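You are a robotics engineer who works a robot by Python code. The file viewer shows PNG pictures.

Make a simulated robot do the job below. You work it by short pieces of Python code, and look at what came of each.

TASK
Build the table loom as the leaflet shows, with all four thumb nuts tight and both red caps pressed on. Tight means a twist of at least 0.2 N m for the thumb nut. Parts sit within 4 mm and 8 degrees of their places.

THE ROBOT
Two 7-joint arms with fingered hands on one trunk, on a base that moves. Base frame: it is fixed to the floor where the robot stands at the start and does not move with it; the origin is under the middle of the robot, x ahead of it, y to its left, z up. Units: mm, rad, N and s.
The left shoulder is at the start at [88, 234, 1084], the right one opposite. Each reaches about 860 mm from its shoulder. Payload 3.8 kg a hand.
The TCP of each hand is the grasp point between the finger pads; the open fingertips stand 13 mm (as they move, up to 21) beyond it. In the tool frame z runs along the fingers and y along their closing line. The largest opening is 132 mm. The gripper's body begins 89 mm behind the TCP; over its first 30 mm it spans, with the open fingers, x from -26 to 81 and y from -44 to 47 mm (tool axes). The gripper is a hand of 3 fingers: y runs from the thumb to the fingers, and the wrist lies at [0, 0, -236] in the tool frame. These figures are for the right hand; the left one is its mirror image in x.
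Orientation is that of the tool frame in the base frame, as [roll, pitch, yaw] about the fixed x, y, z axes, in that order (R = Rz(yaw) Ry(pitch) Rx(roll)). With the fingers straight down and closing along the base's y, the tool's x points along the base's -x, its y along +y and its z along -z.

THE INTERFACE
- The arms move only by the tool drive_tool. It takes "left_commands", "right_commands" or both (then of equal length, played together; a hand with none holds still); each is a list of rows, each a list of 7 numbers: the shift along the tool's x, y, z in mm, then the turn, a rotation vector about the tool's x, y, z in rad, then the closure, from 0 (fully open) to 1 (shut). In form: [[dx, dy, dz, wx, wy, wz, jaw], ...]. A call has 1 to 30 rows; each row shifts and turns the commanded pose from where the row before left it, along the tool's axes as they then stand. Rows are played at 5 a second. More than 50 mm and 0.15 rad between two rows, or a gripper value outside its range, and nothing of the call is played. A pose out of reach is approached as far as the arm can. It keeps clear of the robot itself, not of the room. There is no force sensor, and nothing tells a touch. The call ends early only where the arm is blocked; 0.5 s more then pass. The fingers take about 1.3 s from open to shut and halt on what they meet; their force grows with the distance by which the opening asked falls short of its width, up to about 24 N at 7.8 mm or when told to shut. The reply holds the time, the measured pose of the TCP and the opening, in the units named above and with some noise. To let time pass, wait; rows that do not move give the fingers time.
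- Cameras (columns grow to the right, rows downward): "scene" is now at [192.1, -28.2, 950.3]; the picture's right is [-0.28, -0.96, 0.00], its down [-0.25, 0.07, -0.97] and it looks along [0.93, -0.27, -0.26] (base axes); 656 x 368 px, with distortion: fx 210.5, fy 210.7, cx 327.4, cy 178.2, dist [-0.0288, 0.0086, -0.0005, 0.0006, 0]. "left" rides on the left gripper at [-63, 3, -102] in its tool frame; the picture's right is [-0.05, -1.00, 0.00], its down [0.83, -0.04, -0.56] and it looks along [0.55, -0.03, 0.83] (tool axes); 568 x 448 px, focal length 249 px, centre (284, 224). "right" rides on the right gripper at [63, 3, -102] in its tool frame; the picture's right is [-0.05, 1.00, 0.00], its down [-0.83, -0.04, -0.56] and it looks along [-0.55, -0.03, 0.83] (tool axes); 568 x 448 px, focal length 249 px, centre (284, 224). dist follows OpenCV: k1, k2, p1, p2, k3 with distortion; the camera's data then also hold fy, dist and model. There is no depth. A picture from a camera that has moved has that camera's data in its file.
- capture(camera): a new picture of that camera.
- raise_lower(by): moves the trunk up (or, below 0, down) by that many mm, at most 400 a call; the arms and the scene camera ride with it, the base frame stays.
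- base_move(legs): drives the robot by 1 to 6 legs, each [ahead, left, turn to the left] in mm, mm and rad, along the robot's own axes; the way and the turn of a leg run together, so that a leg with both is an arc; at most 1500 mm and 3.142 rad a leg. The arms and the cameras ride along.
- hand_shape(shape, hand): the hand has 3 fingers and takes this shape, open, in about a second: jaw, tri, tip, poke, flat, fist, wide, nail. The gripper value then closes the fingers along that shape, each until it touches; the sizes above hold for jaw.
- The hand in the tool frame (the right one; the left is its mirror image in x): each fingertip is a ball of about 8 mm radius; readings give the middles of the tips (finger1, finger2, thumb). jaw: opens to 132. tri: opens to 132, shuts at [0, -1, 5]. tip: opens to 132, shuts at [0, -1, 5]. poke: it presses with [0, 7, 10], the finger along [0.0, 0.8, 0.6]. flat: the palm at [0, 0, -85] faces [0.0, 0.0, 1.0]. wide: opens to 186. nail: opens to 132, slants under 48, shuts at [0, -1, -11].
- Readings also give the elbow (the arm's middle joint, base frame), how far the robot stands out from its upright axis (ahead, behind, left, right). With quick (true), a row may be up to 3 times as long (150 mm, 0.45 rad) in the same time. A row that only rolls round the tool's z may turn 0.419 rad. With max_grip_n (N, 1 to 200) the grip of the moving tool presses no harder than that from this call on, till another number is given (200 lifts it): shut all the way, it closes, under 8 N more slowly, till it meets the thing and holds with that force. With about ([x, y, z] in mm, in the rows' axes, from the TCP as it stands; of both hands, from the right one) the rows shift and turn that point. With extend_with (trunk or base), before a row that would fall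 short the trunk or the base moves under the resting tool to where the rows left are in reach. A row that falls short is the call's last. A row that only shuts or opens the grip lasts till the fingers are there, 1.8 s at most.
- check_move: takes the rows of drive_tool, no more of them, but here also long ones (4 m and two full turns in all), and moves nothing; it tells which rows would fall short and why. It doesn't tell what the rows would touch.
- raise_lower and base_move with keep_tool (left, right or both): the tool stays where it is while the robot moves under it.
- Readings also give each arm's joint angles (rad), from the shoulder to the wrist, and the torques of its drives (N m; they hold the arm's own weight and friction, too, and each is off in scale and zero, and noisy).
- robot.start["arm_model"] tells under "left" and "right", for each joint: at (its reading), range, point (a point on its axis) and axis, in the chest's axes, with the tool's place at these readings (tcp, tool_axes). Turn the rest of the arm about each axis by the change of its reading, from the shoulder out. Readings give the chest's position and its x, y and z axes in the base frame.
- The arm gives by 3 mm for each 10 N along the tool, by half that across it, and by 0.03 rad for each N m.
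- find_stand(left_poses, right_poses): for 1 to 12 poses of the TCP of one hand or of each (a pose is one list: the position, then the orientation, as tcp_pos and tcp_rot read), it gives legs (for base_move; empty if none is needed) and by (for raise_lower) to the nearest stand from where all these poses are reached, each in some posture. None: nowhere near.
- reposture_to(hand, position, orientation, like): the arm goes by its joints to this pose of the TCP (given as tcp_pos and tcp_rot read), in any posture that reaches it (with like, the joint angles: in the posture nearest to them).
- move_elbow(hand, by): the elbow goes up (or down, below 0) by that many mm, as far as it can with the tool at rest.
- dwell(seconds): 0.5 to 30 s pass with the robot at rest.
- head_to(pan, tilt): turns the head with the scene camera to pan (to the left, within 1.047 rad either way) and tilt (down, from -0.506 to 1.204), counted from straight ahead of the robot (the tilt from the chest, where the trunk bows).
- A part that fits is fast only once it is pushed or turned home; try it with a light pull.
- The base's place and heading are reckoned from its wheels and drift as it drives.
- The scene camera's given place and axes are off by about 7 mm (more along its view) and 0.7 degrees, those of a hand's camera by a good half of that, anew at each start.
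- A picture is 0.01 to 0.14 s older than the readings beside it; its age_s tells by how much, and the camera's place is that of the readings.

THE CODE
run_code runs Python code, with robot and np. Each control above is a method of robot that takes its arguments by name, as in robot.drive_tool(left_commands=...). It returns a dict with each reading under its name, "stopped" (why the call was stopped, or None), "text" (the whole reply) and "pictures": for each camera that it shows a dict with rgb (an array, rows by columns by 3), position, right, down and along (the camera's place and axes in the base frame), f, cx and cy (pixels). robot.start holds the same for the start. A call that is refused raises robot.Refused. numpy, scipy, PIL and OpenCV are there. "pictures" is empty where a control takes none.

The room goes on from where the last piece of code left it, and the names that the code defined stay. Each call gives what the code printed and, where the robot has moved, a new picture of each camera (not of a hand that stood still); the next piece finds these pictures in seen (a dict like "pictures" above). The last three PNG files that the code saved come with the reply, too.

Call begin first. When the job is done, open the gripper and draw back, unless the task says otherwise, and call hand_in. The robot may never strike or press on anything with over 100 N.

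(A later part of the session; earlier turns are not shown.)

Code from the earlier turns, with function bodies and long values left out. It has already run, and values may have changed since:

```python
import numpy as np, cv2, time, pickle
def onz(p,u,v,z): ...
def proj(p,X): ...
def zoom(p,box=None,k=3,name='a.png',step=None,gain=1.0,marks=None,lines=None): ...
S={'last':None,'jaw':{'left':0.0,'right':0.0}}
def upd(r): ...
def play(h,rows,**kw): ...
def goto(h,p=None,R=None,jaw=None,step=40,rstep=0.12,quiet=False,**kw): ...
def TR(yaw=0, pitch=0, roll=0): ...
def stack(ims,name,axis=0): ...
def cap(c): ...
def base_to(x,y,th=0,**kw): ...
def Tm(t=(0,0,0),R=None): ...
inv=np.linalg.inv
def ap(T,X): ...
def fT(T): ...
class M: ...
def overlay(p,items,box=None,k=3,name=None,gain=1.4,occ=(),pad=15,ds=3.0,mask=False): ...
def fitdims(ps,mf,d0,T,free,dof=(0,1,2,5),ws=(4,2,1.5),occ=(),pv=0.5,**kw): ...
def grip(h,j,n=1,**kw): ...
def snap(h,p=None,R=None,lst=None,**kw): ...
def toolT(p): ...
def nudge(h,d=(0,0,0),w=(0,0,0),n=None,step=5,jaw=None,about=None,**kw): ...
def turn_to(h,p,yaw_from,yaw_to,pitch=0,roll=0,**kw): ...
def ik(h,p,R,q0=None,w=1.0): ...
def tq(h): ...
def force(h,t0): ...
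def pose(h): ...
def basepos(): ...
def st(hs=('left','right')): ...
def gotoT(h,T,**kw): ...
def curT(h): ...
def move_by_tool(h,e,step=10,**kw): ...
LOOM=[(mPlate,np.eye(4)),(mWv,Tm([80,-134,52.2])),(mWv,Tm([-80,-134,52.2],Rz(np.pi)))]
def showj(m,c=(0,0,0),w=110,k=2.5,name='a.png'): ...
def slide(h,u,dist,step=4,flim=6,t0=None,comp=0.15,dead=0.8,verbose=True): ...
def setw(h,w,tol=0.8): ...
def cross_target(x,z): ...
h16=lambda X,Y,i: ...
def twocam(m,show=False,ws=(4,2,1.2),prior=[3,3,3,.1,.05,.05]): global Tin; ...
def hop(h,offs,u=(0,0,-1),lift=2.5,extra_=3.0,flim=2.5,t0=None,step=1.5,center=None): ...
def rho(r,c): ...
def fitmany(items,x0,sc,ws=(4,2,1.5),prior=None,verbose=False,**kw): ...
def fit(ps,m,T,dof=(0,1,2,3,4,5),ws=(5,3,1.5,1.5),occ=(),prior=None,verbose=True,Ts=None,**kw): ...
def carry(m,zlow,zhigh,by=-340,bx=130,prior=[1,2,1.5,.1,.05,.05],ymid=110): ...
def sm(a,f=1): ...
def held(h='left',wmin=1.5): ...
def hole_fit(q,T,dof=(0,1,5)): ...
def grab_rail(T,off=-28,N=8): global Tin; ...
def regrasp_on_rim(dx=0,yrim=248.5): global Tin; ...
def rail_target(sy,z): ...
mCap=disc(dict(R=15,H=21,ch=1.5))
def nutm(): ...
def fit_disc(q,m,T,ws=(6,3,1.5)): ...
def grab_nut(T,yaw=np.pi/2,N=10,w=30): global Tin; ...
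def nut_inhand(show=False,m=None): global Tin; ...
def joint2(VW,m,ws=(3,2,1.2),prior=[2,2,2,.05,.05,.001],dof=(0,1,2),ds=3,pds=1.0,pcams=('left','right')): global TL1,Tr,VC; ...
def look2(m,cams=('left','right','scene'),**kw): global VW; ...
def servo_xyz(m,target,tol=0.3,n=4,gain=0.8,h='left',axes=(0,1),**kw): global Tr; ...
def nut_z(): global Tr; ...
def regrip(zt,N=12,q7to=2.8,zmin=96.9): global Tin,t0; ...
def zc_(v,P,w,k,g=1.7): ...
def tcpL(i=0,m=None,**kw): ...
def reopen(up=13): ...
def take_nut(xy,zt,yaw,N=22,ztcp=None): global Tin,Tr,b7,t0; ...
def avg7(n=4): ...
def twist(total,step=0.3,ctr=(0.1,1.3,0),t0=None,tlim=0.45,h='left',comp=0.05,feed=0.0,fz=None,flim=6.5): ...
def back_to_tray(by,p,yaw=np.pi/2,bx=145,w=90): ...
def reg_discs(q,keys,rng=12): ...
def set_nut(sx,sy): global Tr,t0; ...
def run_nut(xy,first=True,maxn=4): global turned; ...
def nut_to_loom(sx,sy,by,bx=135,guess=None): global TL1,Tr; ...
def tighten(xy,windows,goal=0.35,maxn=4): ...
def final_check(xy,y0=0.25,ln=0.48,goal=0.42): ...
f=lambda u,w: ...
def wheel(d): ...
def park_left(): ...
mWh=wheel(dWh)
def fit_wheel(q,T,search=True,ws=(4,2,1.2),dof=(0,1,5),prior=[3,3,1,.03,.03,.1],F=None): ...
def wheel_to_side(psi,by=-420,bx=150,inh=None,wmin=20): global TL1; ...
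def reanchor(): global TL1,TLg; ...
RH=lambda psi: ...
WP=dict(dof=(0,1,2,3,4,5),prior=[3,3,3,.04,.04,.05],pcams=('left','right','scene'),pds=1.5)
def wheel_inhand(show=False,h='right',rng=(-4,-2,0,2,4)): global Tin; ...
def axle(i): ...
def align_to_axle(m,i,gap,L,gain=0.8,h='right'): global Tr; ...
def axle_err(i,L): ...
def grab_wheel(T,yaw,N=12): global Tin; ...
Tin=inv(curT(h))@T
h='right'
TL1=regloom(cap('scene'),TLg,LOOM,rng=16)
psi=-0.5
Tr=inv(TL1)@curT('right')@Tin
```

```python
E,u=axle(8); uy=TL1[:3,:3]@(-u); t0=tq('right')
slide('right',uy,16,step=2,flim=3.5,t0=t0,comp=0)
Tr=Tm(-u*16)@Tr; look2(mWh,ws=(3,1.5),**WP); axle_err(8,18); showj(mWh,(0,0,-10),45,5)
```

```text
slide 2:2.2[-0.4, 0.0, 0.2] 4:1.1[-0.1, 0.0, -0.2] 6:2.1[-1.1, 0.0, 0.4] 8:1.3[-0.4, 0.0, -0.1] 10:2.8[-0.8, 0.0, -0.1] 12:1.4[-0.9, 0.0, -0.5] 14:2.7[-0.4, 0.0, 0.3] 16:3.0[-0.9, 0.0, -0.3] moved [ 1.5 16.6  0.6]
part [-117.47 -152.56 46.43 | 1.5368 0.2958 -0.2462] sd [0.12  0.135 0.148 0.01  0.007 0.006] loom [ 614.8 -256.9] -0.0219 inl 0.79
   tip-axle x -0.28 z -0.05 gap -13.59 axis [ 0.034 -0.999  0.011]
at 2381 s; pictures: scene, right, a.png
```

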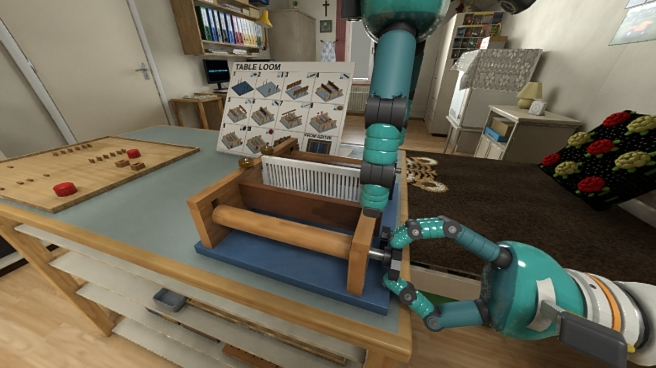

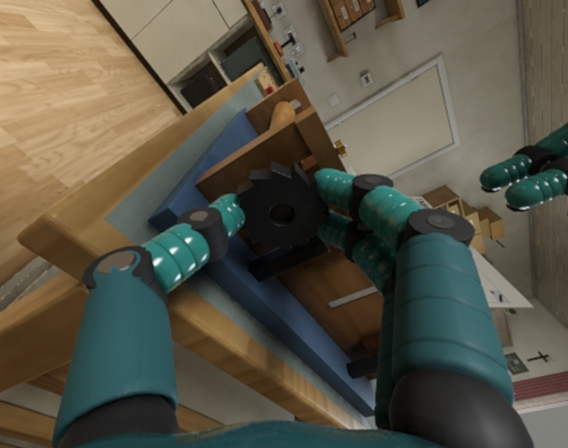

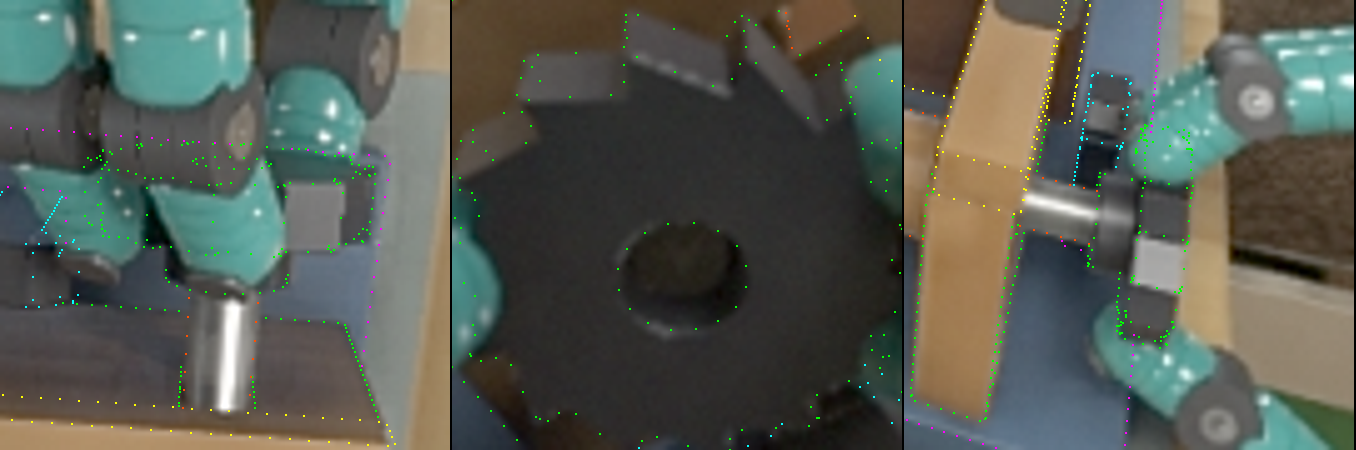

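```python
wheel_inhand(True); print(force('right',t0).round(1))
q=snap('right'); print(ap(inv(TL1)@toolT(q),q['tips']).round(1)); print(fT(inv(TL1)@curT('right')@Tin))
```

```text
t 2381.5 inhand [ 0.    1.3  -1.14] axis [0.053 0.008 0.999] inl 0.93 32.1 [[11.3, 23.2, 5.3], [-11.9, 23.1, 5.9], [0.0, -25.0, 4.0]]
[-0.4 -1.5 -0.2  0.   0.  -0. ]
[[-116.8 -146.4   71.9]
 [ -96.5 -145.8   60.6]
 [-130.2 -148.    24.2]]
[-117.67 -152.23 47.45 | 1.5714 0.3025 -0.2310]
at 2382 s; pictures: scene, b.png
```

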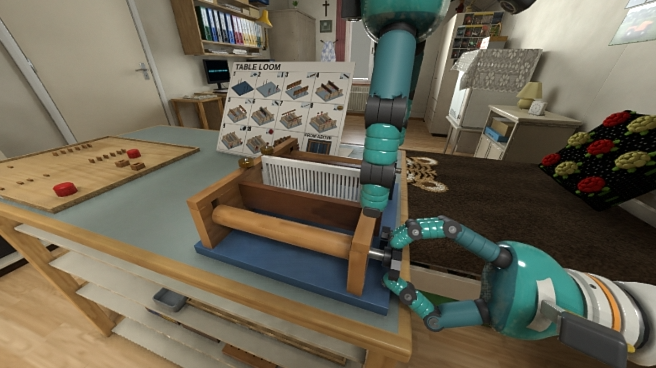

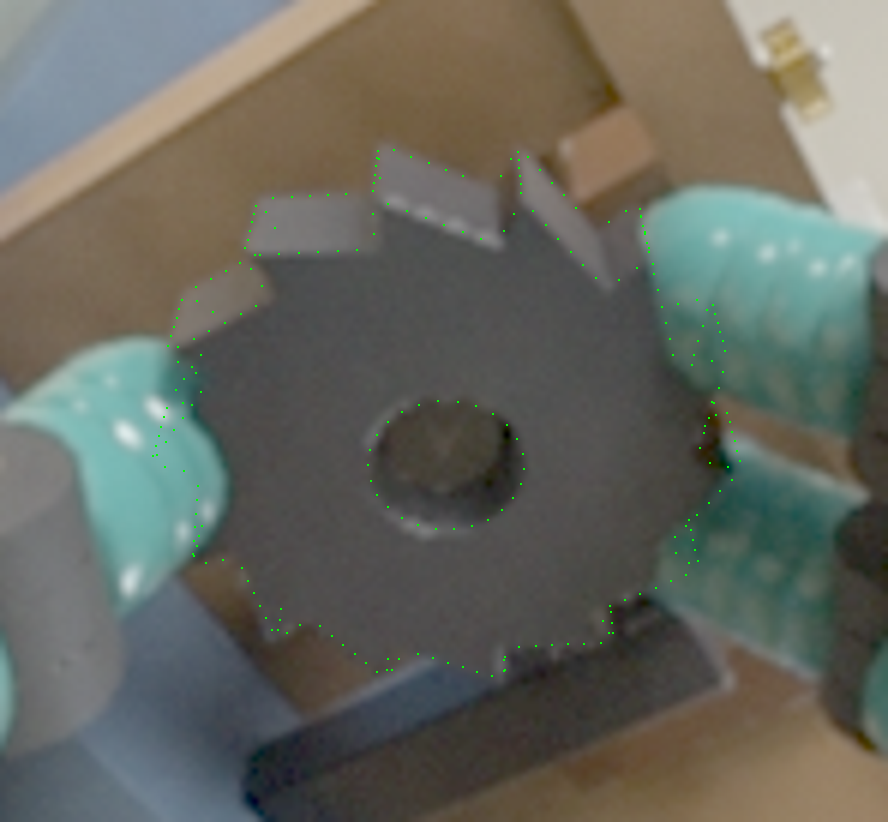

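```python
for i in (1,2):
    m,T=LOOM[i]; print(fT(T), type(m), (m.keys() if isinstance(m,dict) else dir(m)))
m,T=LOOM[1] if LOOM[1][1][0,3]<0 else LOOM[2]
try:
    V=np.array(m['V']); print(np.unique(ap(T,V).round(1),axis=0))
except Exception as e: print(e)
```

```text
[80.00 -134.00 52.20 | 0.0000 0.0000 0.0000] <class 'M'> ['__class__', '__delattr__', '__dict__', '__dir__', '__doc__', '__eq__', '__firstlineno__', '__format__', '__ge__', '__getattribute__', '__getstate__', '__gt__', '__hash__', '__init__', '__init_subclass__', '__le__', '__lt__', '__module__', '__ne__', '__new__', '__reduce__', '__reduce_ex__', '__repr__', '__setattr__', '__sizeof__', '__static_attributes__', '__str__', '__subclasshook__', '__weakref__', 'addbox', 'addcyl', 'box', 'circ', 'circle', 'cyl', 'line', 'poly', 'seg', 'solid']
[-80.00 -134.00 52.20 | 0.0000 0.0000 3.1416] <class 'M'> ['__class__', '__delattr__', '__dict__', '__dir__', '__doc__', '__eq__', '__firstlineno__', '__format__', '__ge__', '__getattribute__', '__getstate__', '__gt__', '__hash__', '__init__', '__init_subclass__', '__le__', '__lt__', '__module__', '__ne__', '__new__', '__reduce__', '__reduce_ex__', '__repr__', '__setattr__', '__sizeof__', '__static_attributes__', '__str__', '__subclasshook__', '__weakref__', 'addbox', 'addcyl', 'box', 'circ', 'circle', 'cyl', 'line', 'poly', 'seg', 'solid']
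'M' object is not subscriptable
at 2382 s; pictures: none, as the robot has not moved
```

```python
print(np.unique(ap(T,np.array([np.array(s[:2]).reshape(-1,3) for s in m.seg]).reshape(-1,3)).round(1),axis=0))
```

```text
[[ -92.9 -138.9   46.2]
 [ -92.9 -129.1   46.2]
 [ -85.9 -138.9    2.2]
 [ -85.9 -138.9   40.2]
 [ -85.9 -138.9   52.2]
 [ -85.9 -129.1    2.2]
 [ -85.9 -129.1   40.2]
 [ -85.9 -129.1   52.2]
 [ -74.1 -138.9    2.2]
 [ -74.1 -138.9   52.2]
 [ -74.1 -129.1    2.2]
 [ -74.1 -129.1   52.2]]
at 2382 s; pictures: none, as the robot has not moved
```

```python
t0=tq('right')
slide('right',uy,12,step=2,flim=3.5,t0=t0,comp=0); st('right')
slide('right',uy,6,step=1,flim=4,t0=t0,comp=0); st('right')
wheel_inhand(); Tr=inv(TL1)@curT('right')@Tin; print(fT(Tr))
look2(mWh,ws=(3,1.5),**WP); axle_err(8,18); showj(mWh,(0,0,-10),45,5)
```

```text
slide 2:0.5[-0.3, 0.0, 1.2] 4:1.5[-1.1, 0.0, 0.8] 6:1.7[0.2, -0.0, 0.7] 8:1.4[0.7, -0.0, 0.6] 10:1.7[-0.9, 0.0, 0.3] 12:1.8[-1.0, 0.0, 0.1] moved [ 0.5 11.8  0.1]
right [ 493.7 -393.6  863.8] x [-0.876  0.024  0.482] z [ 0.022  1.    -0.008] w 32.1 jaw q [0.335, 0.426, -0.435, 1.56, 2.035, -1.044, -1.073] elb [ 221. -763.  893.]
t 2385.4 base [ 110.5 -406.6] 0.014 trunk [-481.0, 1.0]
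slide 1:0.7[-0.6, 0.0, 0.2] 2:1.8[-0.4, 0.0, -0.2] 3:1.6[-0.3, 0.0, -0.0] 4:1.6[-0.1, 0.0, -0.0] 5:1.9[-0.6, 0.0, -0.2] 6:3.6[-0.6, 0.0, 0.5] moved [ 0.5  5.3 -0.9]
right [ 494.2 -388.3  862.9] x [-0.876  0.024  0.481] z [ 0.022  1.    -0.008] w 31.7 jaw q [0.34, 0.419, -0.44, 1.56, 2.028, -1.035, -1.07] elb [ 223. -759.  893.]
t 2387.8 base [ 110.5 -406.7] 0.014 trunk [-481.0, 1.0]
t 2388.3 inhand [ 0.17  1.09 -1.9 ] axis [ 0.036 -0.005  0.999] inl 0.89 31.7 [[11.3, 23.2, 5.3], [-11.8, 22.3, 4.6], [-0.2, -23.9, 3.1]]
[-117.47 -135.82 46.55 | 1.5560 0.2907 -0.2416]
part [-117.41 -136.20 45.92 | 1.5463 0.2763 -0.2513] sd [0.122 0.128 0.138 0.01  0.007 0.006] loom [ 614.7 -256.7] -0.0221 inl 0.78
   tip-axle x 0.11 z -0.45 gap -29.96 axis [ 0.017 -1.     0.006]
at 2389 s; pictures: scene, right, a.png
```

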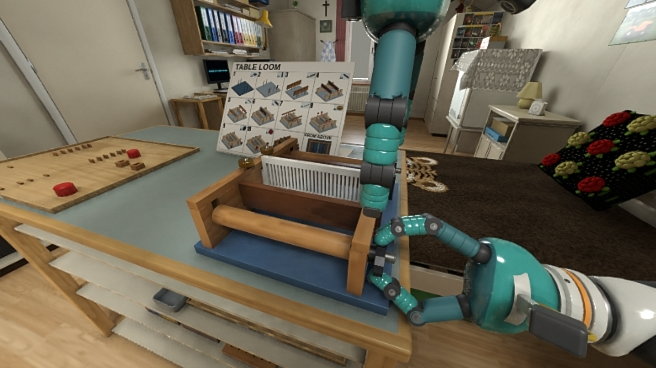

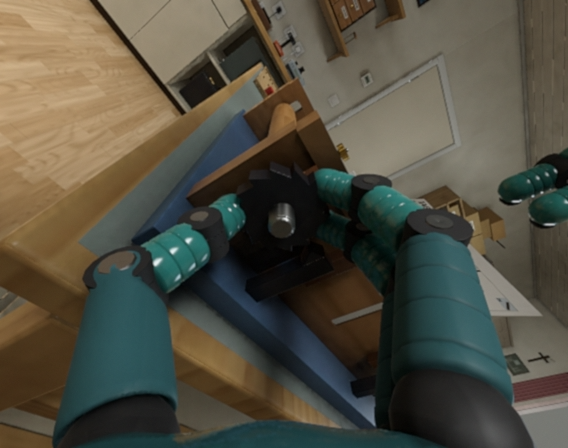

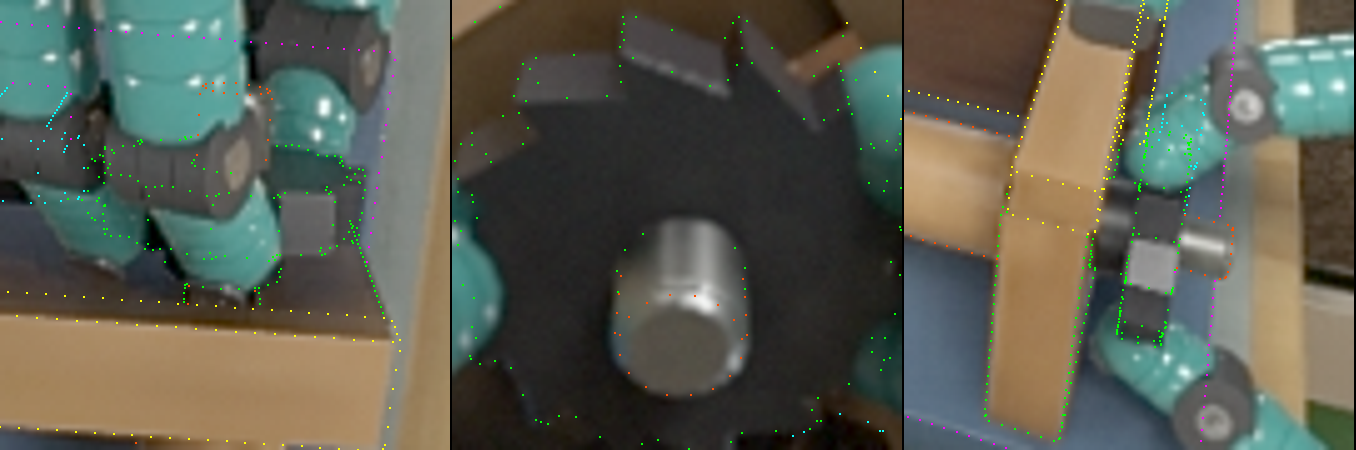

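```python
nudge('right',-uy*0.8,n=1)
play('right',[[0,0,0,0,0,0,1-w/132] for w in (30,34,38,42,46,50,50,50)])
print(force('right',t0).round(1)); st('right'); t0=tq('right')
slide('right',-uy,21,step=3,flim=4,t0=t0,comp=0)
nudge('right',-uy*22,step=8)
look2(mWh,ws=(3,1.5),**WP); axle_err(8,18); showj(mWh,(0,0,-5),42,5.5)
```

```text
[ 0.2 -1.4  3.8  0.1  0.1 -0.1]
right [ 494.3 -389.   863.8] x [-0.876  0.022  0.482] z [ 0.021  1.    -0.006] w 49.0 jaw q [0.34, 0.419, -0.44, 1.56, 2.028, -1.035, -1.066] elb [ 223. -759.  894.]
t 2392.0 base [ 110.5 -406.7] 0.014 trunk [-481.0, 1.0]
slide 3:1.7[0.2, -0.0, -0.5] 6:1.4[0.3, -0.0, -1.3] 9:0.8[-0.1, 0.0, -3.8] 12:1.7[0.2, -0.0, -4.0] 15:1.3[0.2, -0.0, -4.0] 18:1.5[-0.1, 0.0, -3.9] 21:1.9[-0.3, 0.0, -4.0] moved [ -0.1 -21.3  -0.7]
part [-117.47 -136.09 45.60 | 1.5570 0.2405 -0.2324] sd [0.103 0.114 0.074 0.004 0.004 0.005] loom [ 614.9 -256.7] -0.0220 inl 0.80
   tip-axle x 0.26 z -0.67 gap -30.07 axis [ 0.005 -1.     0.   ]
at 2398 s; pictures: scene, right, a.png
```

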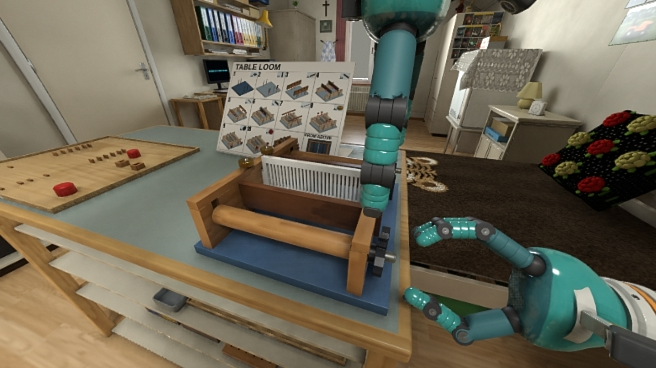

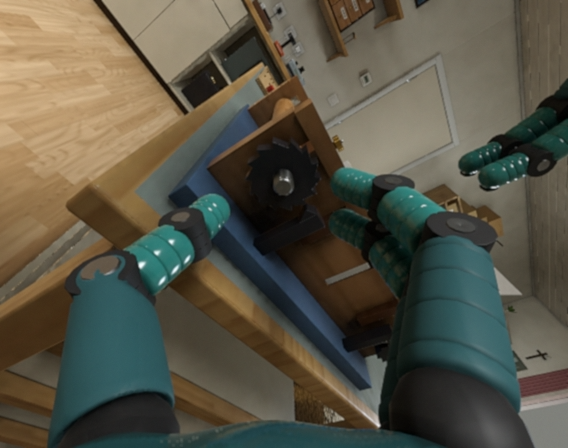

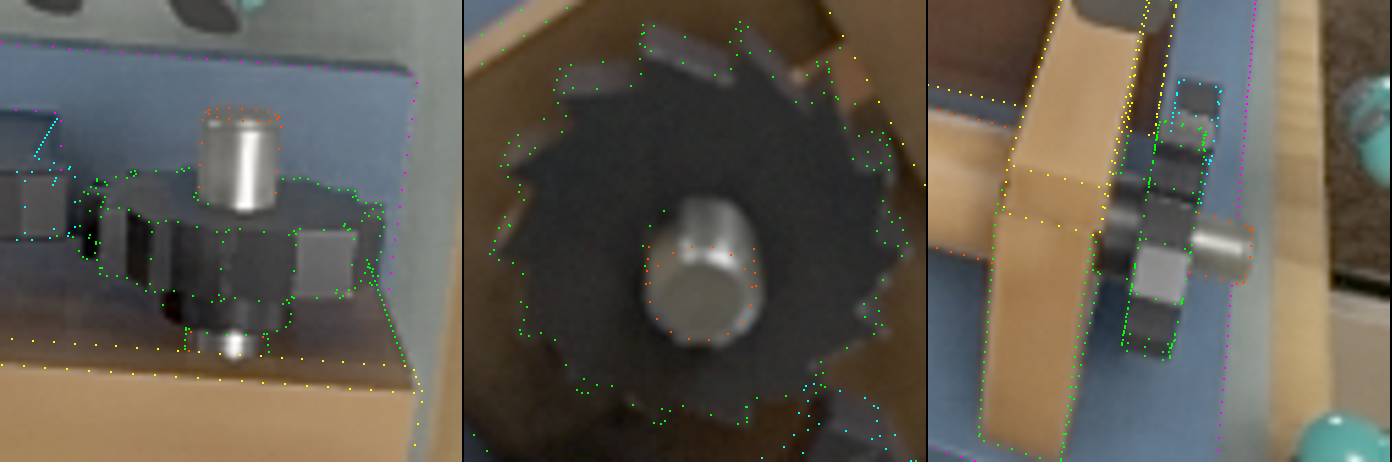

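```python
LOOM.append((mWh,Tr.copy())); LOOM[8]=(LOOM[8][0],Tm([0,0.8,0])@LOOM[8][1]); TLg=TL1.copy()
def leave_loom(psi):
    nudge('right',(0,-25,0),step=15); p=pose('right')[0]
    goto('right',[min(p[0],640),-480,1010],RH(psi),step=30,quiet=True)
    p=pose('left')[0]; goto('left',[min(p[0],660),-300,1040],TR(-np.pi/2),step=30,quiet=True)
    if S['last'].get('dummy'): pass
leave_loom(-0.5)
b=basepos()[0]
turn_to('left',[b[0]+400,b[1]+230,1090],-np.pi/2,np.pi/2,step=30); park_left()
goto('right',[b[0]+430,b[1]-150,1020],TR(0.0),step=30,quiet=True)
upd(robot.head_to(pan=-0.2,tilt=0.5))
base_to(130,480); st()
```

```text
base (array([135.331, 484.333]), np.float64(-0.010263842487447106)) 
left [ 482.2  707.5 1077.5] x [-0.025 -0.98   0.198] z [-0.003 -0.198 -0.98 ] w 119.5 jaw q [1.747, 1.552, -1.307, 2.185, -1.101, 1.398, 0.99] elb [ 306.  995. 1300.]
right [ 564.4  323.8 1020.3] x [-1.     0.023 -0.007] z [ 0.007  0.005 -1.   ] w 50.1 jaw q [1.412, 0.967, -0.935, 1.876, 1.604, -1.787, -0.36] elb [ 428.   68. 1190.]
t 2421.8 base [135.3 484.3] -0.01 trunk [-481.0, 1.0]
at 2422 s; pictures: scene, right, left
```

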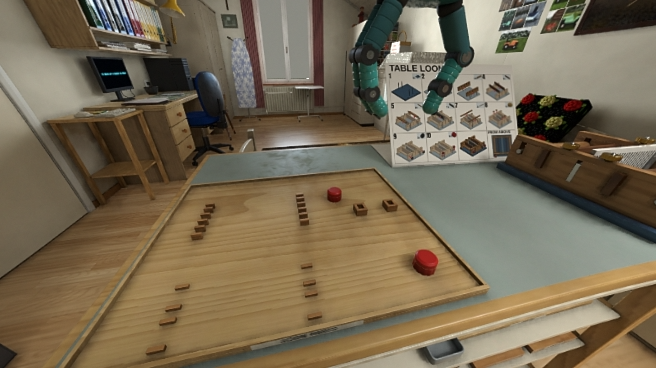

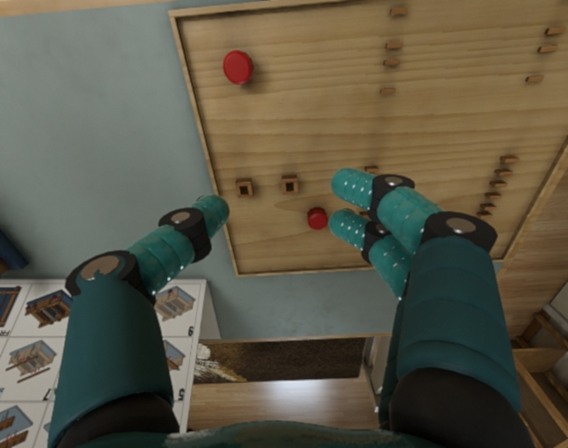

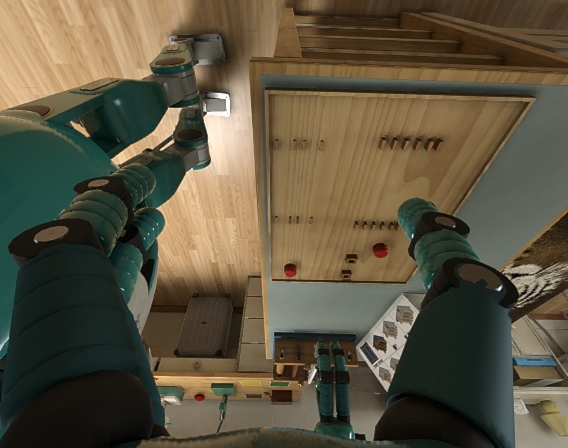

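```python
q=snap('right'); c2=onz(q,236,66,826.5); c1=onz(q,317,216,826.5); print(c2,c1)
setw('right',70)
qa=snap('right',[c2[0]+10,c2[1],860],TR(0))
qs=cap('scene')
qb=snap('right',[c2[0],c2[1]+5,875],TR(-1.3,-0.35))
ims=[]
for v in (qa,qb,qs):
    cc=proj(v,c2-[0,0,10]); w=45 if v is not qs else 22
    ims.append(zoom(v,np.r_[cc-w,cc+w],k=270/w,gain=1.4))
stack(ims,'a.png',1)
```

```text
[507.004 282.9   826.5  ] [692.96  364.001 826.5  ]
setw 69.4 [[11.8, 42.4, 4.7], [-11.6, 42.7, 6.4], [0.1, -43.7, 4.1]]
at 2428 s; pictures: scene, right, a.png
```

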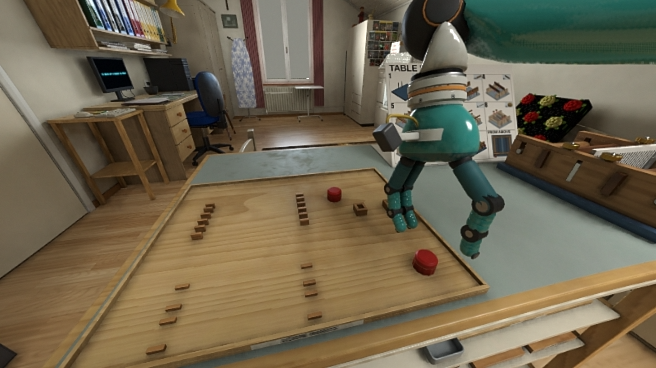

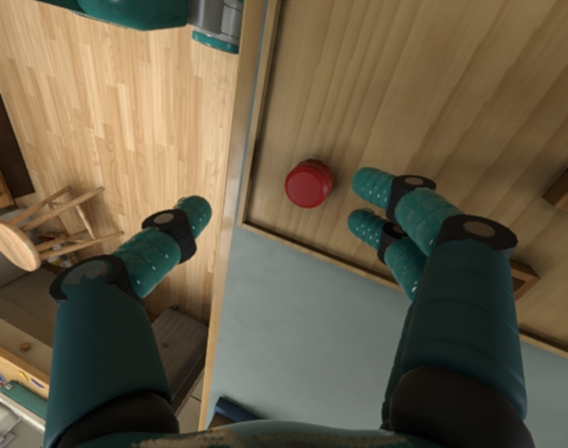

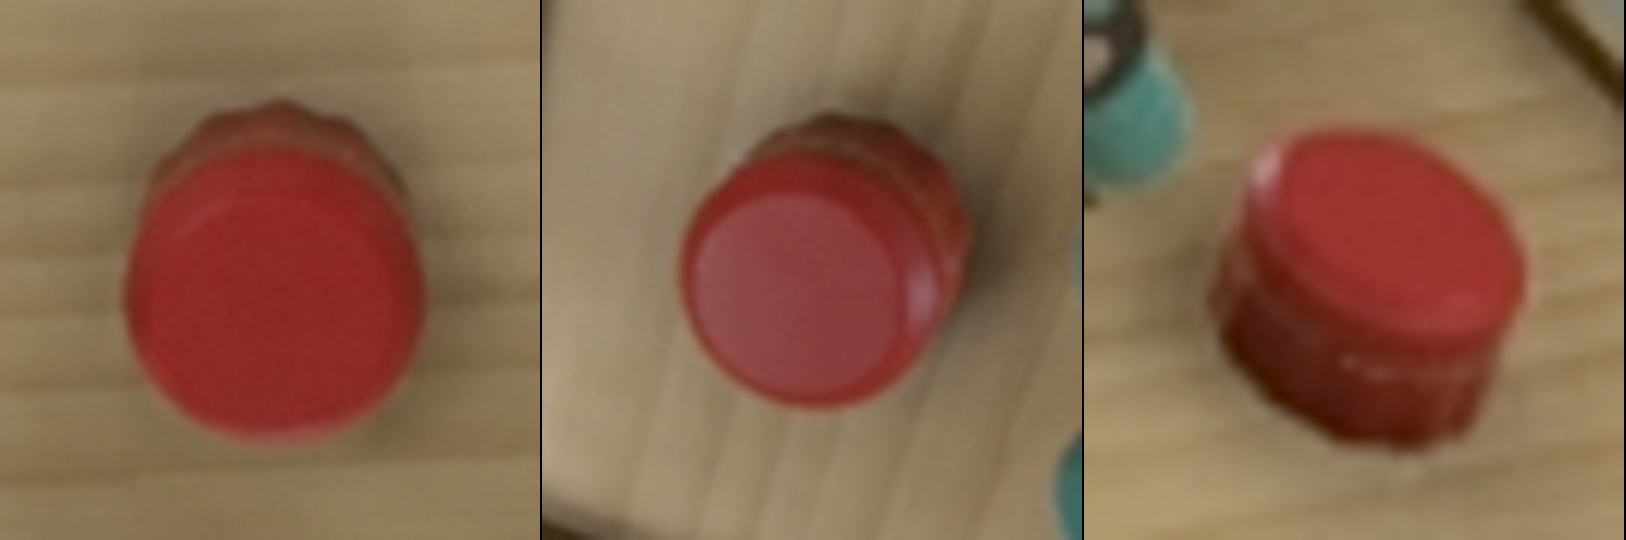

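```python
print(mCap.__dict__)
print({k:(v if k!='seg' else len(v)) for k,v in mWh.__dict__.items()})
```

```text
{'seg': [], 'cyl': [(array([  0.,   0., -21.]), array([0., 0., 0.]), 15, 'w')], 'circ': [(array([0., 0., 0.]), array([0., 0., 1.]), 13.5, 't'), (array([  0.,   0., -21.]), array([0., 0., 1.]), 15, 'b')], 'box': [], 'solid': [(array([  0.,   0., -21.]), array([0., 0., 0.]), 15)]}
{'seg': 70, 'cyl': [(array([  0.   ,   0.   , -18.033]), array([ 0.   ,  0.   , -9.664]), np.float64(10.326142587580678), 'k')], 'circ': [(array([0., 0., 0.]), array([0., 0., 1.]), np.float64(6.282957045462282), 'h'), (array([  0.   ,   0.   , -18.033]), array([0., 0., 1.]), np.float64(10.326142587580678), 'kb')], 'box': [], 'solid': [(array([ 0.   ,  0.   , -9.664]), array([0., 0., 0.]), np.float64(21.13999593737825)), (array([  0.   ,   0.   , -18.033]), array([ 0.   ,  0.   , -9.664]), np.float64(10.326142587580678))]}
at 2428 s; pictures: none, as the robot has not moved
```

```python
def mkCap(d):
    m=M(); Z=np.array([0,0,1.])
    m.addcyl(np.array([0,0,-d['H']]),np.array([0,0,-d['h']]),d['R1'],'s')
    m.addcyl(np.array([0,0,-d['h']]),np.array([0,0,-d['c']]),d['R2'],'u')
    m.circle(np.array([0,0,-d['H']]),Z,d['R1'],'b')
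    m.circle(np.array([0,0,-d['c']]),Z,d['R2'],'t')
    return m
d0=dict(H=21.,h=9.,c=2.5,R1=15.,R2=14.5)
Tc=Tm([c2[0],c2[1],826.4])
Tc=fit([qa,qb],mkCap(d0),Tc,dof=(0,1),ws=(8,5,3,1.5),ds=1)
r=fitdims([qa,qb],mkCap,d0,Tc,['H','R1','R2'],dof=(0,1,2),ws=(3,2,1.5),ds=1); print(r)
```

```text
fit [507.52 283.44 826.40 | 0.0000 0.0000 0.0000] n 332 inl 0.79 sd [0.059 0.054]
{'H': 19.87, 'R1': 14.78, 'R2': 14.57} [507.21 282.90 828.10 | 0.0000 0.0000 0.0000] med 0.14
({'H': np.float64(19.866847787210283), 'h': 9.0, 'c': 2.5, 'R1': np.float64(14.781380241284753), 'R2': np.float64(14.571022737797051)}, array([[  1.   ,   0.   ,   0.   , 507.205],
       [  0.   ,   1.   ,   0.   , 282.896],
       [  0.   ,   0.   ,   1.   , 828.104],
       [  0.   ,   0.   ,   0.   ,   1.   ]]), [{'position': array([454.408, 288.264, 963.827]), 'right': array([ 0.054,  0.999, -0.003]), 'down': array([ 0.832, -0.044,  0.553]), 'along': array([ 0.552, -0.032, -0.833]), 'f': 248.9, 'cx': 284.0, 'cy': 224.0, 'age_s': 0.038, 'rgb': array([[[175, 142, 102],
        [175, 143, 102],
        [176, 143, 102],
        ...,
        [122,  96,  57],
        [123,  97,  58],
        [122,  96,  57]],

       [[174, 141, 102],
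        [174, 142, 102],
        [176, 144, 104],
        ...,
        [120,  94,  56],
        [121,  95,  56],
        [120,  95,  56]],

       [[172, 140, 101],
        [174, 142, 102],
        [175, 143, 103],
        ...,
        [119,  94,  56],
        [120,  95,  56],
        [120,  94,  56]],

       ...,

       [[ 33,  33,  30],
        [ 35,  34,  30],
        [ 50,  48,  42],
        ...,
        [ 88,  63,  31],
        [ 90,  64,  33],
        [ 91,  65,  34]],

       [[ 33,  32,  29],
        [ 38,  36,  32],
        [ 54,  52,  46],
        ...,
        [ 88,  63,  32],
        [ 91,  66,  35],
        [ 93,  67,  36]],

       [[ 34,  32,  29],
        [ 41,  39,  35],
        [ 58,  55,  48],
        ...,
        [ 89,  64,  33],
        [ 89,  64,  33],
        [ 92,  66,  34]]], shape=(448, 568, 3), dtype=uint8), 'cam': 'right', 'tcp': (array([516.81 , 282.651, 859.753]), array([[-1.   ,  0.002, -0.008],
       [ 0.002,  1.   , -0.003],
       [ 0.008, -0.003, -1.   ]])), 'base': [338.4, 403.3, -0.407], 'tips': [[11.8, 42.4, 4.7], [-11.3, 43.0, 5.0], [0.1, -43.7, 4.1]], 'fused': True, 'position0': array([454.883, 285.784, 961.515]), 'R0': array([[ 0.053,  0.834,  0.549],
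       [ 0.999, -0.043, -0.031],
       [-0.002,  0.55 , -0.835]]), 'f0': 248.9, '_hm': array([[False, False, False, ..., False, False, False],
       [False, False, False, ..., False, False, False],
       [False, False, False, ..., False, False, False],
       ...,
       [False, False, False, ..., False, False, False],
       [False, False, False, ..., False, False, False],
       [False, False, False, ..., False, False, False]], shape=(448, 568)), '_g': array([[[174.664, 142.   , 102.   ],
        [174.885, 142.607, 102.111],
        [175.713, 143.046, 102.554],
        ...,
        [121.488,  95.551,  56.664],
        [121.99 ,  96.05 ,  57.104],
        [121.657,  95.878,  56.884]],

       [[173.951, 141.398, 101.896],
        [174.388, 142.218, 102.221],
        [175.438, 143.046, 103.052],
        ...,
        [120.322,  94.606,  56.159],
        [120.851,  95.106,  56.271],
        [120.597,  95.098,  56.213]],

       [[172.9  , 140.79 , 101.45 ],
        [173.891, 141.86 , 102.027],
        [174.827, 142.657, 102.799],
        ...,
        [118.887,  93.916,  55.606],
        [119.554,  94.445,  55.697],
        [119.496,  94.056,  55.503]],

       ...,

       [[ 33.866,  33.296,  30.007],
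        [ 37.401,  36.113,  32.108],
        [ 49.679,  47.365,  41.86 ],
        ...,
        [ 88.789,  63.512,  32.075],
        [ 89.923,  64.033,  32.895],
        [ 90.883,  64.775,  33.66 ]],

       [[ 34.87 ,  33.589,  30.243],
        [ 39.915,  38.158,  33.958],
        [ 53.702,  51.245,  45.159],
        ...,
        [ 88.782,  63.897,  32.877],
        [ 90.441,  65.163,  34.109],
        [ 91.814,  66.092,  34.98 ]],

       [[ 35.872,  34.096,  30.747],
        [ 41.765,  39.708,  35.421],
        [ 56.018,  53.118,  46.558],
        ...,
        [ 88.712,  63.885,  33.223],
        [ 89.937,  64.771,  33.665],
        [ 91.427,  65.761,  34.321]]], shape=(448, 568, 3), dtype=float32)}, {'position': array([530.176, 350.6  , 975.673]), 'right': array([ 0.92 ,  0.213, -0.33 ]), 'down': array([ 0.356, -0.808,  0.47 ]), 'along': array([-0.166, -0.549, -0.819]), 'f': 248.9, 'cx': 284.0, 'cy': 224.0, 'age_s': 0.033, 'rgb': array([[[172, 138, 100],
        [175, 142, 103],
        [175, 144, 104],
        ...,
        [105,  82,  49],
        [107,  83,  52],
        [107,  83,  52]],

       [[170, 138,  99],
        [174, 142, 103],
        [176, 145, 105],
        ...,
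        [106,  82,  49],
        [107,  83,  51],
        [109,  84,  53]],

       [[168, 137,  98],
        [172, 140, 102],
        [176, 145, 105],
        ...,
        [107,  82,  50],
        [109,  85,  53],
        [110,  85,  54]],

       ...,

       [[111, 106,  96],
        [113, 108,  98],
        [113, 109, 100],
        ...,
        [ 95, 103,  96],
        [ 96, 104,  96],
        [ 95, 103,  95]],

       [[117, 112, 101],
        [116, 111, 102],
        [112, 108,  99],
        ...,
        [ 95, 103,  95],
        [ 96, 104,  97],
        [ 95, 103,  95]],

       [[117, 111, 102],
        [113, 109, 100],
        [101,  98,  90],
        ...,
        [ 95, 104,  96],
        [ 95, 103,  95],
        [ 95, 103,  94]]], shape=(448, 568, 3), dtype=uint8), 'cam': 'right', 'tcp': (array([506.415, 288.448, 874.12 ]), array([[-0.25 ,  0.908, -0.337],
       [ 0.963,  0.268,  0.007],
       [ 0.096, -0.323, -0.942]])), 'base': [338.4, 403.3, -0.407], 'tips': [[11.8, 42.4, 4.7], [-11.5, 43.3, 6.6], [0.1, -43.7, 4.1]], 'fused': True, 'position0': array([527.296, 348.89 , 974.673]), 'R0': array([[ 0.92 ,  0.356, -0.166],
       [ 0.219, -0.815, -0.537],
       [-0.326,  0.457, -0.827]]), 'f0': 248.9, '_hm': array([[False, False, False, ..., False, False, False],
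       [False, False, False, ..., False, False, False],
       [False, False, False, ..., False, False, False],
       ...,
       [False, False, False, ..., False, False, False],
       [False, False, False, ..., False, False, False],
       [False, False, False, ..., False, False, False]], shape=(448, 568)), '_g': array([[[172.442, 139.35 , 100.787],
        [174.213, 141.72 , 102.664],
        [174.984, 143.706, 103.821],
        ...,
        [105.737,  82.061,  49.343],
        [106.842,  82.894,  51.334],
        [107.445,  83.225,  52.103]],

       [[171.294, 139.136, 100.294],
        [173.527, 141.559, 102.526],
        [175.201, 144.036, 104.095],
        ...,
        [106.236,  82.202,  49.512],
        [107.362,  83.223,  51.359],
        [108.329,  83.777,  52.491]],

       [[169.704, 138.256,  99.361],
        [172.26 , 140.591, 101.837],
        [175.06 , 144.114, 104.258],
        ...,
        [107.202,  82.65 ,  50.373],
        [108.634,  84.36 ,  52.497],
        [109.652,  85.097,  53.759]],

       ...,

       [[110.189, 105.363,  95.488],
        [111.308, 106.592,  97.017],
        [111.864, 107.618,  98.652],
        ...,
        [ 94.805, 102.95 ,  95.556],
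        [ 95.497, 103.501,  95.749],
        [ 95.276, 103.275,  95.333]],

       [[115.599, 110.552, 100.504],
        [114.34 , 109.622, 100.292],
        [110.147, 106.254,  97.39 ],
        ...,
        [ 95.079, 103.357,  95.552],
        [ 95.553, 103.583,  96.027],
        [ 95.275, 103.276,  95.388]],

       [[115.921, 110.708, 101.267],
        [112.896, 108.509,  99.508],
        [104.416, 100.964,  92.622],
        ...,
        [ 94.945, 103.555,  95.5  ],
        [ 95.222, 103.335,  95.445],
        [ 95.111, 103.115,  94.784]]], shape=(448, 568, 3), dtype=float32)}])
at 2428 s; pictures: none, as the robot has not moved
```

```python
def mkCap(d):
    m=M(); Z=np.array([0,0,1.]); P=lambda z:np.array([0,0,z*1.0])
    m.addcyl(P(0),P(d['h']),d['R1'],'s'); m.addcyl(P(d['h']),P(d['Hs']),d['R2'],'u')
    m.circle(P(0),Z,d['R1'],'b'); m.circle(P(d['Hs']),Z,d['R2'],'t')
    m.circle(P(d['H']),Z,d['R3'],'tt')
    return m
d0=dict(H=21.5,Hs=19.,h=12.,R1=15.,R2=14.7,R3=12.0)
Tc=Tm([507.3,283,805.4]); qs_=qs
r=fitdims([qa,qb,qs],mkCap,d0,Tc,['H','Hs','R1','R2','R3'],dof=(0,1),ws=(4,3,2,1.5),ds=1)
dC,Tc,vs=r; mCap=mkCap(dC)
ims=[]
for v,w in zip(vs,(45,45,22)):
    cc=proj(v,Tc[:3,3]+[0,0,10]); ims.append(overlay(v,[(mCap,Tc)],box=np.r_[cc-w,cc+w],k=270/w,ds=1))
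stack(ims,'a.png',1)
```

```text
{'H': 22.39, 'Hs': 18.29, 'R1': 14.98, 'R2': 14.82, 'R3': 12.55} [507.74 277.81 805.40 | 0.0000 0.0000 0.0000] med 1.06
at 2428 s; pictures: a.png
```

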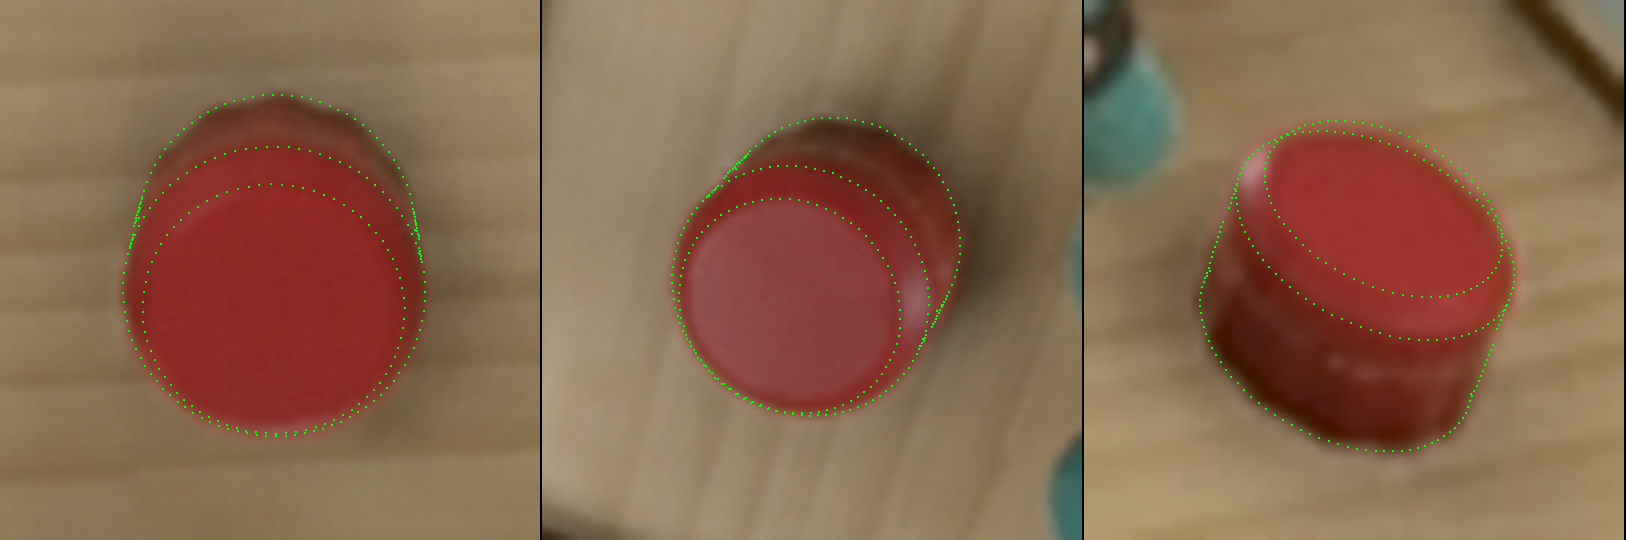

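```python
d0=dict(H=22.,Hs=18.6,h=12.,R1=14.9,R2=14.7,R3=11.5)
r=fitdims([qa,qb],mkCap,d0,Tm([507.3,283,805.4]),['Hs','R1','R2','R3'],dof=(0,1,2),ws=(3,2,1.5),ds=1)
dC,Tc,vs=r; mCap=mkCap(dC)
ims=[]
for v,w in zip(vs,(45,45)):
    cc=proj(v,Tc[:3,3]+[0,0,10]); ims.append(overlay(v,[(mCap,Tc)],box=np.r_[cc-w,cc+w],k=330/w,ds=1))
stack(ims,'a.png',1)
```

```text
{'Hs': 16.99, 'R1': 14.58, 'R2': 14.39, 'R3': 11.97} [507.69 283.14 810.69 | 0.0000 0.0000 0.0000] med 0.37
at 2428 s; pictures: a.png
```

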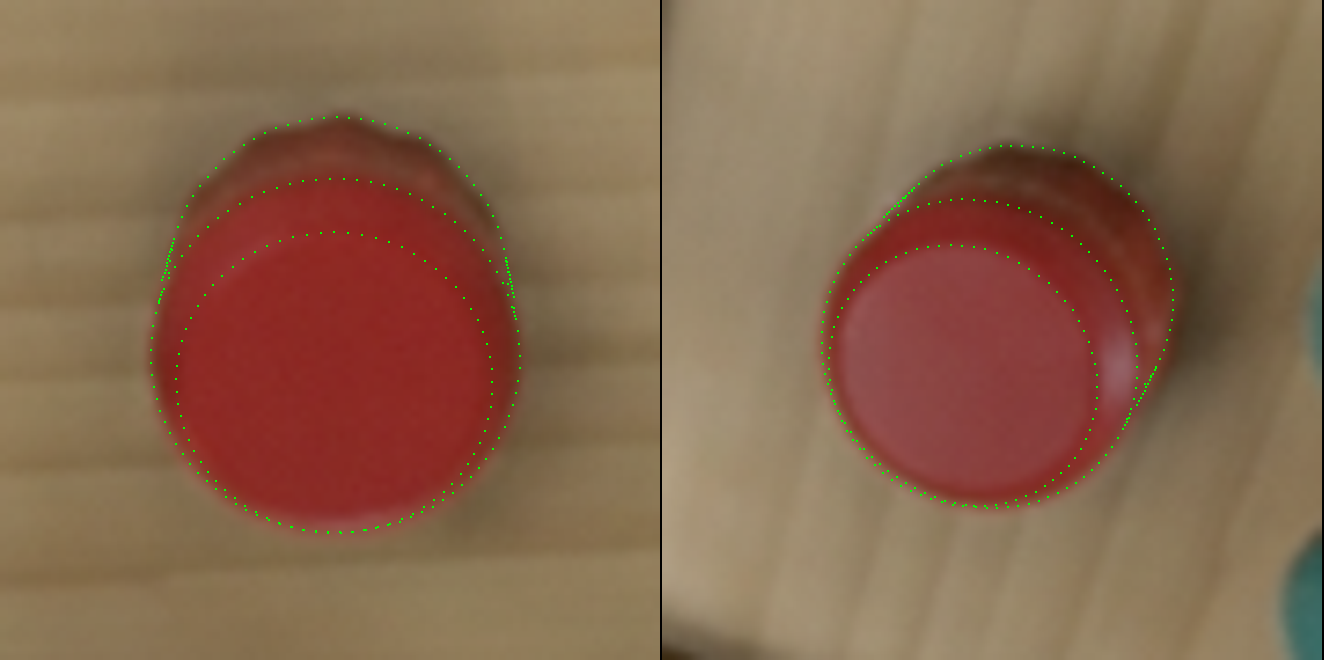

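```python
dC=dict(H=22.2,Hs=18.5,h=12.,R1=15.,R2=14.8,R3=12.3); mCap=mkCap(dC)
def cap_inhand(show=False,h='right',ws=(4,2,1.2)):
    global Tin
    q=snap(h); F_=toolT(q)
    Tin=fit(q,mCap,Tin,dof=(0,1,2,3,4),prior=[3,3,1.5,.06,.06,.1],ws=ws,ds=1,verbose=False,Ts=[F_])
    print('t',S['last']['clock'],'rim',Tin[:3,3].round(2),'mid',ap(Tin,[0,0,13]).round(2),'axis',Tin[:3,2].round(3),'inl %.2f'%S['inl'],S['last'][h+'_gripper_width'],q['tips'])
    if show: overlay(q,[(mCap,F_@Tin)],k=7,ds=1,pad=25,name='b.png',gain=1.6)
def cap_approach(c,yaw=0):
    h='right'; R=TR(yaw); G=lambda T:Tm(T[:3,3]-R@[0,0.5,0]+[0,0,18.0],R)
    T=Tm([c[0],c[1],805.4])
    goto(h,G(T)[:3,3]+[0,0,50],R,quiet=True,step=25); setw(h,46)
    q=snap(h); T=fit(q,mCap,T,dof=(0,1),prior=[8,8,1,1,1,1],ws=(10,6,3,1.5),ds=1)
    gotoT(h,Tm([0,0,26])@G(T),step=10,quiet=True)
    q=snap(h); T=fit(q,mCap,T,dof=(0,1),prior=[6,6,1,1,1,1],ws=(5,3,1.5),ds=1)
    overlay(q,[(mCap,T)],k=4,ds=1,pad=55,name='a.png')
    e=inv(toolT(q))@Tm([0,0,26])@G(T); print(fT(e)); move_by_tool(h,e)
    return T,G
def cap_grip(T,G,N=12):
    global Tin
    h='right'; t0=tq(h); nudge(h,(0,0,-8),step=4); slide(h,(0,0,-1),18,step=3,flim=3.5,t0=t0,comp=0)
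    q=snap(h); T=fit(q,mCap,T,dof=(0,1),prior=[4,4,1,1,1,1],ws=(3,1.5),ds=1); e=inv(toolT(q))@G(T); print(fT(e),ap(toolT(q),q['tips'])[:,2])
    if np.linalg.norm(e[:3,3])>0.9: nudge(h,toolT(q)[:3,:3]@e[:3,3],n=1)
    grip(h,1.0,n=1,max_grip_n=N); print(force(h,t0).round(1))
    Tin=inv(curT(h))@T
    nudge(h,(0,0,15),step=4); held(h,15); print(force(h,t0).round(1))
    cap_inhand(True)
Tc,G=cap_approach([507.5,283])
```

```text
setw 46.7 [[11.9, 31.0, 6.8], [-11.7, 31.6, 5.1], [0.3, -31.9, 4.7]]
fit [507.71 283.66 805.40 | 0.0000 0.0000 0.0000] n 212 inl 0.76 sd [0.092 0.062]
fit [506.84 283.30 805.40 | 0.0000 0.0000 0.0000] n 213 inl 0.79 sd [0.092 0.066]
[0.25 0.29 -0.13 | -0.0033 0.0020 0.0033]
at 2435 s; pictures: scene, right, a.png
```

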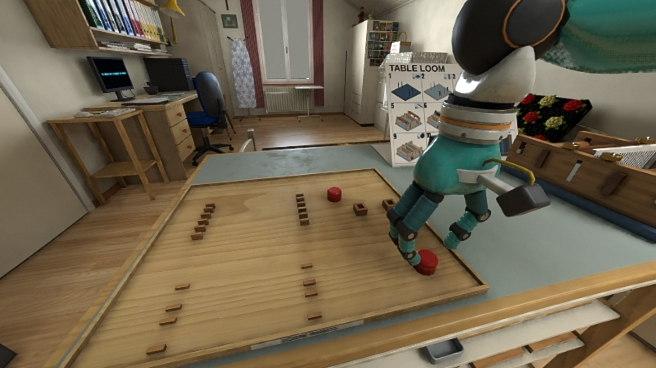

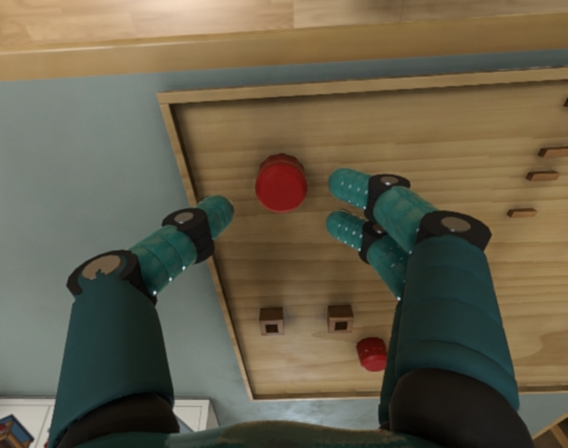

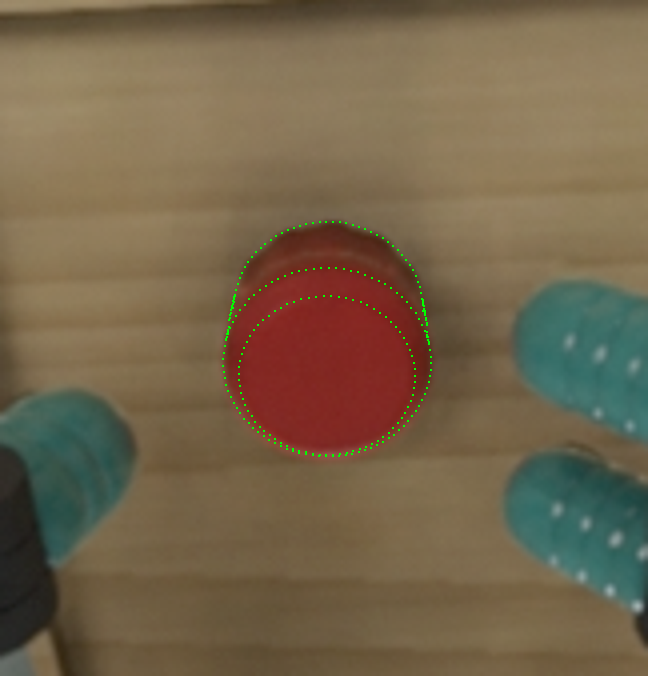

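```python
G=lambda T:Tm(T[:3,3]-TR(0)@[0,1.2,0]+[0,0,18.0],TR(0))
cap_grip(Tc,G)
```

```text
slide 3:1.1[-0.4, -0.3, 0.0] 6:0.9[-0.6, -0.2, 0.0] 9:0.6[-0.4, -0.1, 0.0] 12:1.3[-0.2, -0.2, 0.0] 15:0.6[-0.1, 0.2, 0.0] 18:2.1[-0.7, -0.5, 0.0] moved [ -1.3  -1.1 -17.9]
fit [507.34 283.21 805.40 | 0.0000 0.0000 0.0000] n 219 inl 0.78 sd [0.078 0.064]
[-0.26 -0.68 0.59 | 0.0054 0.0036 -0.0050] [817.321 819.11  819.125]
grip right 1.0 w 23.8 [[12.1, 18.1, 4.9], [-12.4, 18.6, 4.6], [0.0, -20.4, 4.9]] 
[-0.1  0.2  0.3  0.   0.  -0. ]
[ 0.4  0.5 -1.6  0.1  0.  -0. ]
t 2443.0 rim [-1.02  1.4  17.18] mid [0.18 1.19 4.24] axis [ 0.092 -0.016 -0.996] inl 0.76 24.2 [[12.1, 18.1, 4.9], [-12.4, 18.6, 4.6], [0.1, -20.1, 3.0]]
at 2443 s; pictures: scene, right, b.png
```

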